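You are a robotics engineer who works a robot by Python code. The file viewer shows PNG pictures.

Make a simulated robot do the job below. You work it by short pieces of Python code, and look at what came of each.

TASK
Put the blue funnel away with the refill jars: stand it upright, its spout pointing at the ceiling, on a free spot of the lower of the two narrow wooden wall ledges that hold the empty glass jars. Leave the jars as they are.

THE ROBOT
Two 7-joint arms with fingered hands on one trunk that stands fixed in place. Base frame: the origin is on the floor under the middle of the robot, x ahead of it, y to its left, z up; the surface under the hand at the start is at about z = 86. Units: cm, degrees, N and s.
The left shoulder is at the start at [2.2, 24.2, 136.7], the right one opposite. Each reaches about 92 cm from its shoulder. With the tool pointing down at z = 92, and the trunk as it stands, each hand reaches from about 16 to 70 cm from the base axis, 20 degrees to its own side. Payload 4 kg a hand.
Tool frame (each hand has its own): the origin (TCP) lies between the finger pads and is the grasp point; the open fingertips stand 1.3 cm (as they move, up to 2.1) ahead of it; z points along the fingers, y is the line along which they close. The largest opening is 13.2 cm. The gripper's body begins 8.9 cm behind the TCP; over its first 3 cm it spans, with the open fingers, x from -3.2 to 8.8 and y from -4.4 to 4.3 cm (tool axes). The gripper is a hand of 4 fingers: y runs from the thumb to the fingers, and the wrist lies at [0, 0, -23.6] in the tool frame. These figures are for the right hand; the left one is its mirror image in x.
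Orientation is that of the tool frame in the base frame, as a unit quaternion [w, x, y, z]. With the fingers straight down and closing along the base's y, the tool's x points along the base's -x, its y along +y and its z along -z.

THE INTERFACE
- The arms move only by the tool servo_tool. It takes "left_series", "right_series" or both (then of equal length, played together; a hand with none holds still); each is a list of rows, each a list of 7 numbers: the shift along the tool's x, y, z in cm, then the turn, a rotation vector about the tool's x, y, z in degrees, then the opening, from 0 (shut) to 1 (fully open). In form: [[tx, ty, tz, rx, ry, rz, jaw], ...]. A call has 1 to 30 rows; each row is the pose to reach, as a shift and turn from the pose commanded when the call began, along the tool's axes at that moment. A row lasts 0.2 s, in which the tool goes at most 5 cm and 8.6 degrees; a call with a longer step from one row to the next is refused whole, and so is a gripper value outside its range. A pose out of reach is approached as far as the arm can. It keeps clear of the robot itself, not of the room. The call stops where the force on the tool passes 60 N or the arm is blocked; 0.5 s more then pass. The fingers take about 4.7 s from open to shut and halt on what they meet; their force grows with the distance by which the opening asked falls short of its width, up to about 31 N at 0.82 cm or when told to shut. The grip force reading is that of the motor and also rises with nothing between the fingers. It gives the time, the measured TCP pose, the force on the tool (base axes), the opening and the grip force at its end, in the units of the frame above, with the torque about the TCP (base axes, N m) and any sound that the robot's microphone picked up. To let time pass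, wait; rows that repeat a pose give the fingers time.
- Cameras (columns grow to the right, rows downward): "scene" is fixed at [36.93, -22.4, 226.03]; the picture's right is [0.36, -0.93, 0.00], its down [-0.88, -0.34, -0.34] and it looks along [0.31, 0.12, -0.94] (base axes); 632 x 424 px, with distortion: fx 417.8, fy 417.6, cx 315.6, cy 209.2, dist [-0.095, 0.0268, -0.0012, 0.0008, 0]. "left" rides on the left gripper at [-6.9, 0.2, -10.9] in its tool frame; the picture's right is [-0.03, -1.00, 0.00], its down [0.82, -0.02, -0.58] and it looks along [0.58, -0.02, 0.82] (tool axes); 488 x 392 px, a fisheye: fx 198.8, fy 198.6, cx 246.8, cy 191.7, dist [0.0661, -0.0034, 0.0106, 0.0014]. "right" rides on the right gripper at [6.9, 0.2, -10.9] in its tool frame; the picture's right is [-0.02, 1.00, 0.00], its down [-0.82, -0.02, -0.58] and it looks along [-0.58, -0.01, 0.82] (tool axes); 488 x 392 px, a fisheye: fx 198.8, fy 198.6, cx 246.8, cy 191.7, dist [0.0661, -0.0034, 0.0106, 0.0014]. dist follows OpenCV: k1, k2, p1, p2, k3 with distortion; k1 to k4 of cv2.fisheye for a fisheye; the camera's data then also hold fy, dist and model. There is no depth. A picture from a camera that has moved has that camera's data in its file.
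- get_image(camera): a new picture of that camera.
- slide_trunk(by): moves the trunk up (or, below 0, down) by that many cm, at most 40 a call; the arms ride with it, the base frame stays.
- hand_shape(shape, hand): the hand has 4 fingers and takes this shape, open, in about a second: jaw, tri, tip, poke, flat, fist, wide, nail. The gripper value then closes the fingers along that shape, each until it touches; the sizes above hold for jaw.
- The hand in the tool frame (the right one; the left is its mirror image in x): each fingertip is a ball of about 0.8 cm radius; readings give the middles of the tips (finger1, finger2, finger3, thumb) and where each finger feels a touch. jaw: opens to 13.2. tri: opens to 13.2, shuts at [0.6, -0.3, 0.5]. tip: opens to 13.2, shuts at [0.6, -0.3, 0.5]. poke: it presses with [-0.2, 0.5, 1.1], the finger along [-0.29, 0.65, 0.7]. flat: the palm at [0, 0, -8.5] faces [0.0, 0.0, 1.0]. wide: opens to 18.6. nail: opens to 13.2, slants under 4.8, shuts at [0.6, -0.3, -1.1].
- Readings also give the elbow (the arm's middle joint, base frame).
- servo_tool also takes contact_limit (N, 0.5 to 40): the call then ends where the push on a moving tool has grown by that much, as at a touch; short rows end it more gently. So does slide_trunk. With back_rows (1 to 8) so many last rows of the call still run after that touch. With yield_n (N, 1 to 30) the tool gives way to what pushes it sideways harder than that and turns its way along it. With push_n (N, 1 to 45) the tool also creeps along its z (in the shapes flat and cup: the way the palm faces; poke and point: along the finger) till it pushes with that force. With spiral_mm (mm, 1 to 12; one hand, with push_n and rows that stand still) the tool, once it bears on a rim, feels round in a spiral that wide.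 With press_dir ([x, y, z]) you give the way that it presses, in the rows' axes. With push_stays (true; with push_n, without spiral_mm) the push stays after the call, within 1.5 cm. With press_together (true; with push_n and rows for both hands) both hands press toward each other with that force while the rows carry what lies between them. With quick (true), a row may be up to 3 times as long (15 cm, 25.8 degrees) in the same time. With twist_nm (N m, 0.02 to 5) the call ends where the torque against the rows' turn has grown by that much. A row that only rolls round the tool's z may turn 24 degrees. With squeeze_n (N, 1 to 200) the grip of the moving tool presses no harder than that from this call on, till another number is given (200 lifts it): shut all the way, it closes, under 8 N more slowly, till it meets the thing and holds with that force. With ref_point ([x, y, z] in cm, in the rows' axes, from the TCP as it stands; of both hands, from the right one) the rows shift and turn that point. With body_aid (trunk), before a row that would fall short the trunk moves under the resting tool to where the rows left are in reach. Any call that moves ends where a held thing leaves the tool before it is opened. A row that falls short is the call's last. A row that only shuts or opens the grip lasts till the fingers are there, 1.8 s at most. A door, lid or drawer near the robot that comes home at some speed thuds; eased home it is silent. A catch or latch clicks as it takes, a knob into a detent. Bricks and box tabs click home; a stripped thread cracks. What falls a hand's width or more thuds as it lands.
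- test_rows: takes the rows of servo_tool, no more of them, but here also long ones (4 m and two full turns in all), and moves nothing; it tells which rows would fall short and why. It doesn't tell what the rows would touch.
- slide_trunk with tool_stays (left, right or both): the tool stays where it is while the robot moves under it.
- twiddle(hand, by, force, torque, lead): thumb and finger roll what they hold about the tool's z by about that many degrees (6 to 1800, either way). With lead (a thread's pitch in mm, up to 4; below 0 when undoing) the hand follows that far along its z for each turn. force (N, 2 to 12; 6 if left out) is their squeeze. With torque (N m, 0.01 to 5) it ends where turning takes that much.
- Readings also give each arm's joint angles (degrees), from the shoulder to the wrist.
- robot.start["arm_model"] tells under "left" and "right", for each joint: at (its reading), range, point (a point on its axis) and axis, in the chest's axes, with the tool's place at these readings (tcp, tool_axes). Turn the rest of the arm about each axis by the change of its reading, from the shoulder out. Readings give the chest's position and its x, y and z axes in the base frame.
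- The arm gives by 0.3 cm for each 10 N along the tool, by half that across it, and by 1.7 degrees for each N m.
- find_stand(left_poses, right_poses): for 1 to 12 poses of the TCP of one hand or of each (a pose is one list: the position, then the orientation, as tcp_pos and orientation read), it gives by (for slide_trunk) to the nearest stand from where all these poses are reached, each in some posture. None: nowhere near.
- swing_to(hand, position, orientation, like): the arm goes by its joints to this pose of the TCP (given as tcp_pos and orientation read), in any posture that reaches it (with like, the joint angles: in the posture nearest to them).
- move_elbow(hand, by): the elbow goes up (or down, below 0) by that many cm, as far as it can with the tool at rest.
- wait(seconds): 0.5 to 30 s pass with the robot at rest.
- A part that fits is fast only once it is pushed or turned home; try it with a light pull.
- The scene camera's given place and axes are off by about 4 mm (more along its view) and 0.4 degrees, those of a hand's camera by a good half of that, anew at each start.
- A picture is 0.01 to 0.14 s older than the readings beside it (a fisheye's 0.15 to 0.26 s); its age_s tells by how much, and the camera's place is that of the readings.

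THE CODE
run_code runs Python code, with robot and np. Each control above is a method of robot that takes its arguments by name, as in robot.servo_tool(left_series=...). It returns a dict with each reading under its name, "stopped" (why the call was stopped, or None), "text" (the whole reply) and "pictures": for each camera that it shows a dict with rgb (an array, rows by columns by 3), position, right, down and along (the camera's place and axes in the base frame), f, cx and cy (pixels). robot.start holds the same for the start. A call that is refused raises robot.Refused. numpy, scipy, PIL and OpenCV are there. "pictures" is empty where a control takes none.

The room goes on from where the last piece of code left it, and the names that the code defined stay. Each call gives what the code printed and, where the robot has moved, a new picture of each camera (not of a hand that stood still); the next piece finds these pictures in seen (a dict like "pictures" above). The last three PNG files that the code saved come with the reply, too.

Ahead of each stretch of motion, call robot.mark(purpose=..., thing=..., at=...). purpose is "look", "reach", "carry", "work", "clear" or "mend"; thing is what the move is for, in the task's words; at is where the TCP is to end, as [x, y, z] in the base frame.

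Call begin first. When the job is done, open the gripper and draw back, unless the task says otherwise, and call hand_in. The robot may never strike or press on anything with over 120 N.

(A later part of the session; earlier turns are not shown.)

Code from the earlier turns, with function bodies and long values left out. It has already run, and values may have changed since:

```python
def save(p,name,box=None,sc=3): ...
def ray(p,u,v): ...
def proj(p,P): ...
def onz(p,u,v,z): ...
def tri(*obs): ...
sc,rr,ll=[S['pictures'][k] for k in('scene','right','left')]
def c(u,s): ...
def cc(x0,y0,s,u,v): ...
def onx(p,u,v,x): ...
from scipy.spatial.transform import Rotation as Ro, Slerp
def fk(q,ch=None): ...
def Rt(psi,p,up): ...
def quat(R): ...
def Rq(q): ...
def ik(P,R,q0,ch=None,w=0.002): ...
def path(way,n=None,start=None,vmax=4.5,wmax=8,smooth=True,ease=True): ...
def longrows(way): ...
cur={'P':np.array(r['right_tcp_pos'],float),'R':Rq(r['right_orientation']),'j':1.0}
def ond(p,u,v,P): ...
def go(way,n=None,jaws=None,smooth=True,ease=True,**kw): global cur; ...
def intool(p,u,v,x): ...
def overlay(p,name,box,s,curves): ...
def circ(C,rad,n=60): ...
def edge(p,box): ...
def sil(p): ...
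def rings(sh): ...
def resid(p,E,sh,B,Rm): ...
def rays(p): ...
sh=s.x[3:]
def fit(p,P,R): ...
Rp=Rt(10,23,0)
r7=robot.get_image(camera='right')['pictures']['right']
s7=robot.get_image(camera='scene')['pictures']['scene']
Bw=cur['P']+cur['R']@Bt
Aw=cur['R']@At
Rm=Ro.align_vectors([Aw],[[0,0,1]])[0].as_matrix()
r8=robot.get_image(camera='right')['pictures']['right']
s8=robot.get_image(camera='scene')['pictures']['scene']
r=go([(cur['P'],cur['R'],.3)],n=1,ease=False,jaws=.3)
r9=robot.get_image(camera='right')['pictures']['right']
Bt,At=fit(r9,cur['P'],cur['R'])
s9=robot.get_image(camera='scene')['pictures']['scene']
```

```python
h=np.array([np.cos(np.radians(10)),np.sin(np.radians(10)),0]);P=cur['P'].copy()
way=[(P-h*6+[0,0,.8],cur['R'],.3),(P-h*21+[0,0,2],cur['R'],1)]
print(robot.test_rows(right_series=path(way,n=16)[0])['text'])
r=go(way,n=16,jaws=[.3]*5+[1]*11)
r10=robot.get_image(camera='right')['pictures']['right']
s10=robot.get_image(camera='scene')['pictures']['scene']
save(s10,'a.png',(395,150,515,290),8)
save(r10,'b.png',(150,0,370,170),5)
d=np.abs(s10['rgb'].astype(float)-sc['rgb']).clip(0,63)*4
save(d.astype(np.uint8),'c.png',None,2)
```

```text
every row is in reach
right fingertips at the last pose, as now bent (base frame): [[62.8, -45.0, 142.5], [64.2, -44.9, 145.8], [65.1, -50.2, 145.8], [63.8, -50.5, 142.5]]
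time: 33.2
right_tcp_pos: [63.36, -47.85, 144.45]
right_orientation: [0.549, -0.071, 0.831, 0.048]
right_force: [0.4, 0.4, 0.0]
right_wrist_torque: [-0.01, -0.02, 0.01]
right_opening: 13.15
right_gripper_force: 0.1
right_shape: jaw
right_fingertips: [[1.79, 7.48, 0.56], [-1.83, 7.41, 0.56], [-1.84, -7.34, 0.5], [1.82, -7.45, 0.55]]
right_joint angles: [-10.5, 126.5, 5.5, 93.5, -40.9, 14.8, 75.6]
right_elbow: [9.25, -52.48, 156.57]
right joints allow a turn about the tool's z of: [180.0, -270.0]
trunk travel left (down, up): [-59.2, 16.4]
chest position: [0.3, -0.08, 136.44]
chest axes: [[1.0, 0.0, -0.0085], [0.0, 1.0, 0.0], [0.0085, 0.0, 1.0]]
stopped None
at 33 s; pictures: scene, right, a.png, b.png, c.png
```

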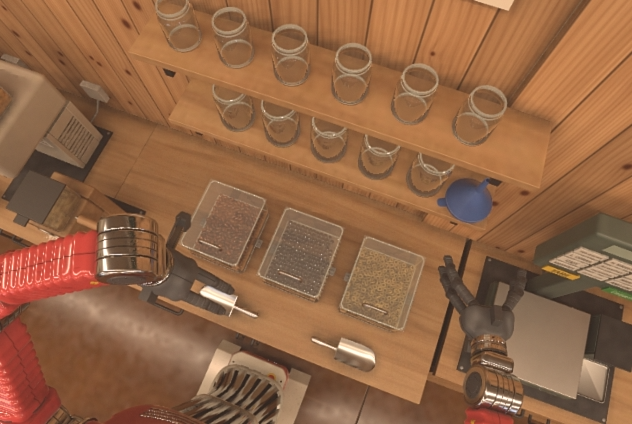

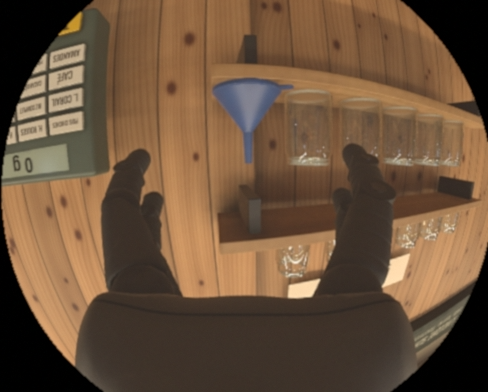

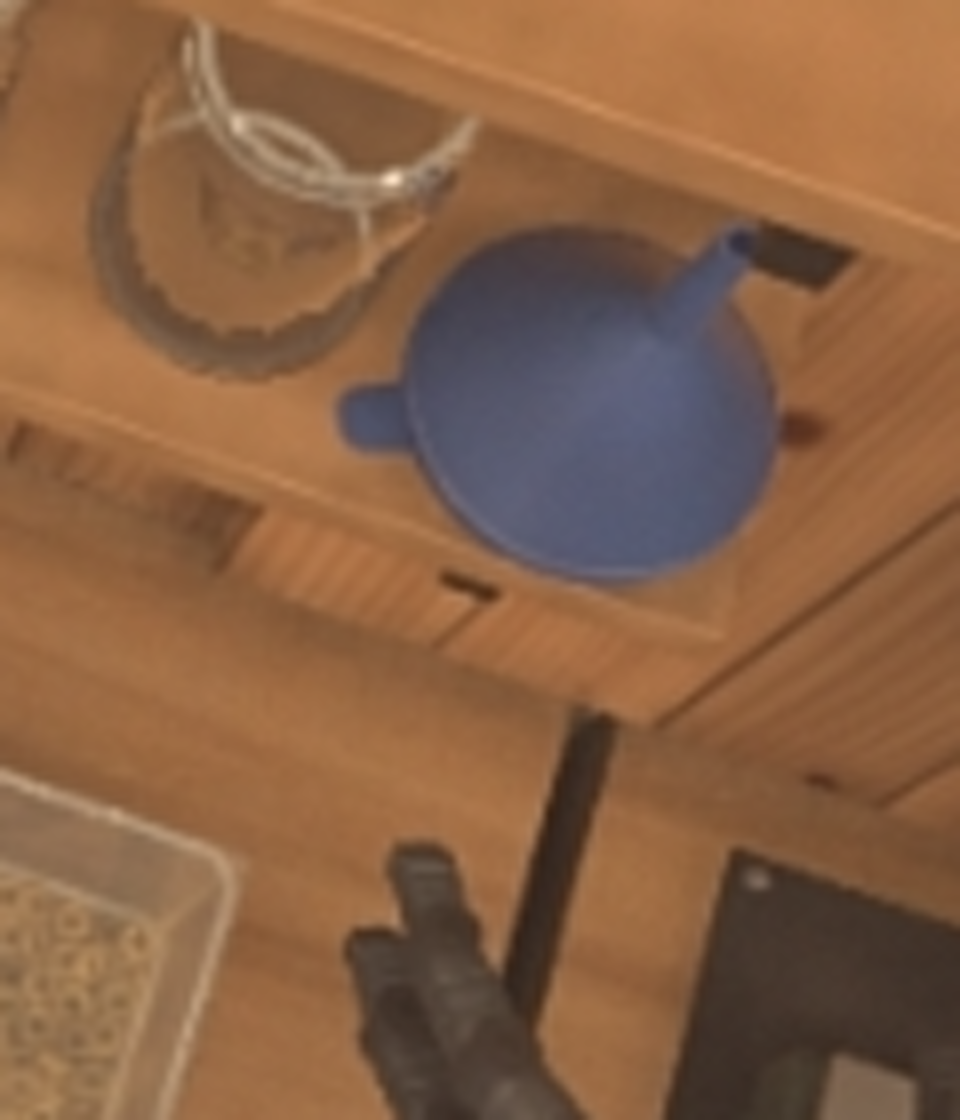

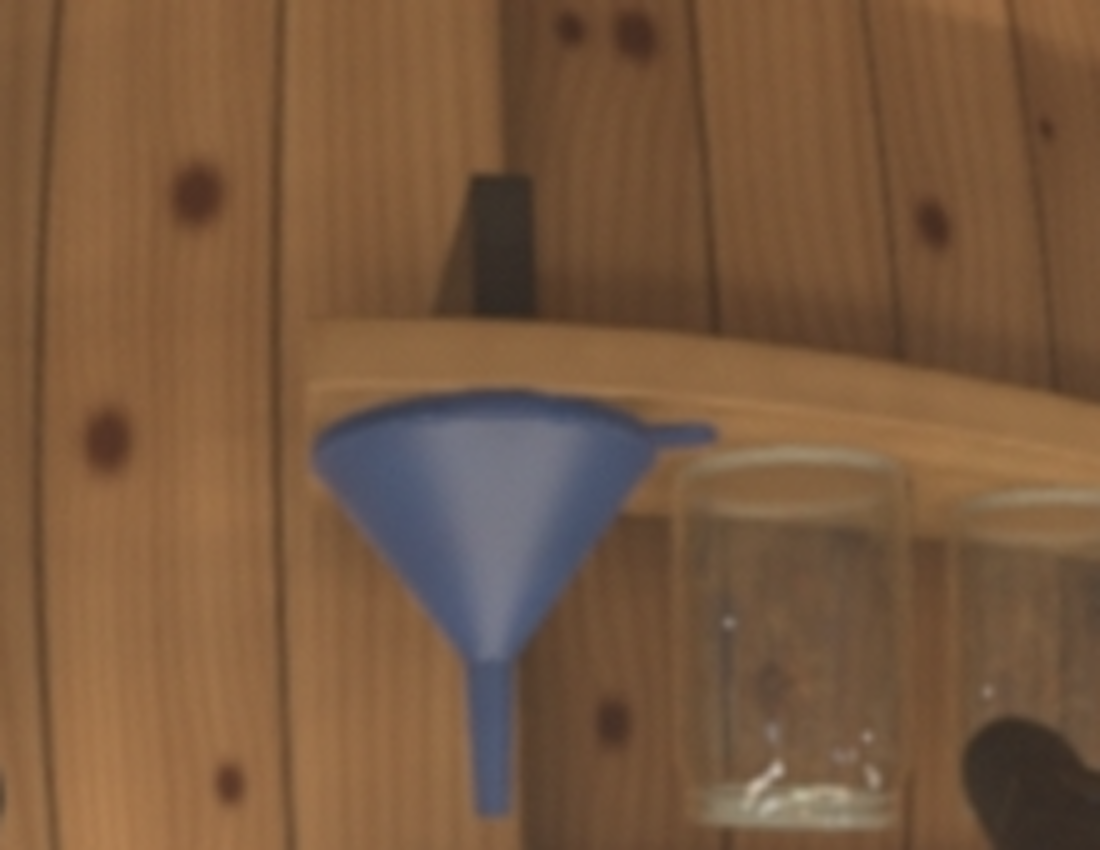

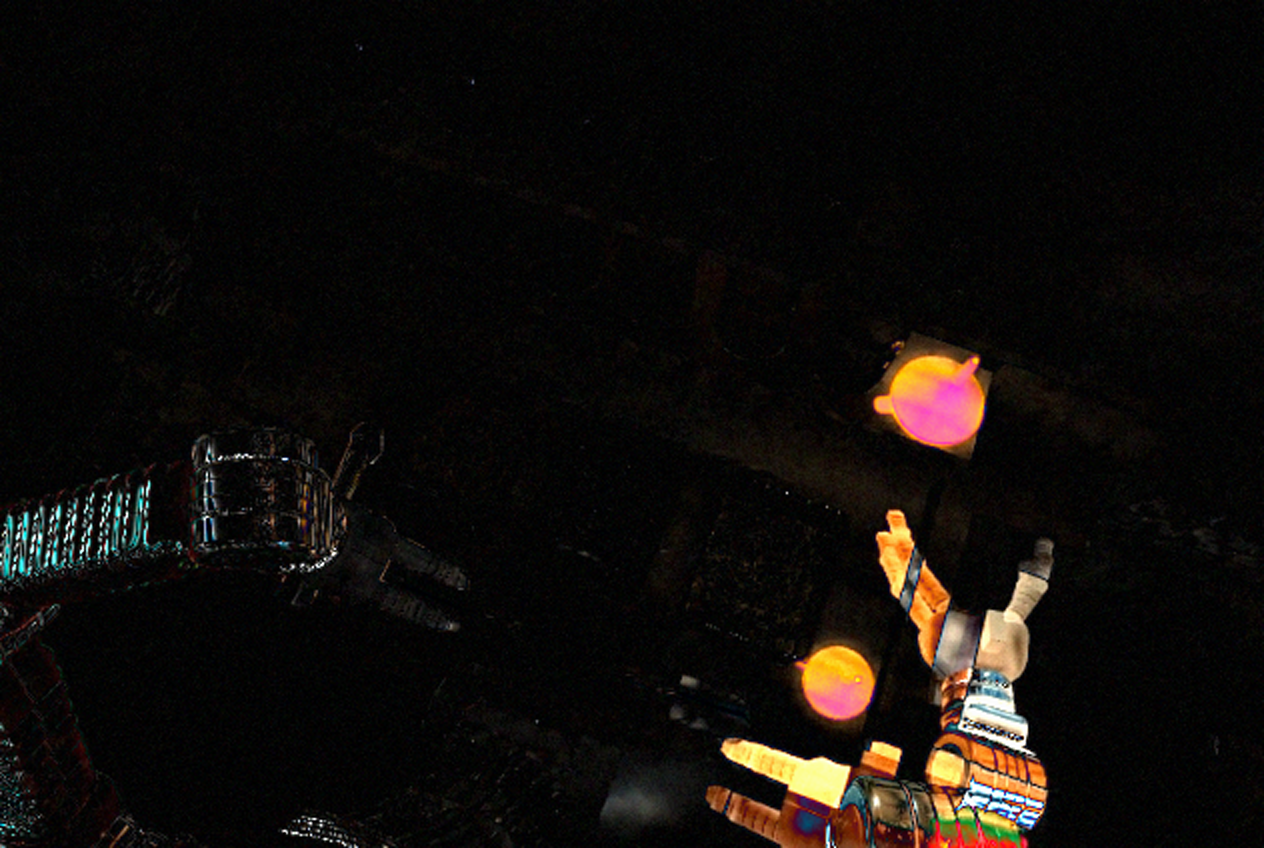

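Request:
hand_in()

```text
Handed in.
```

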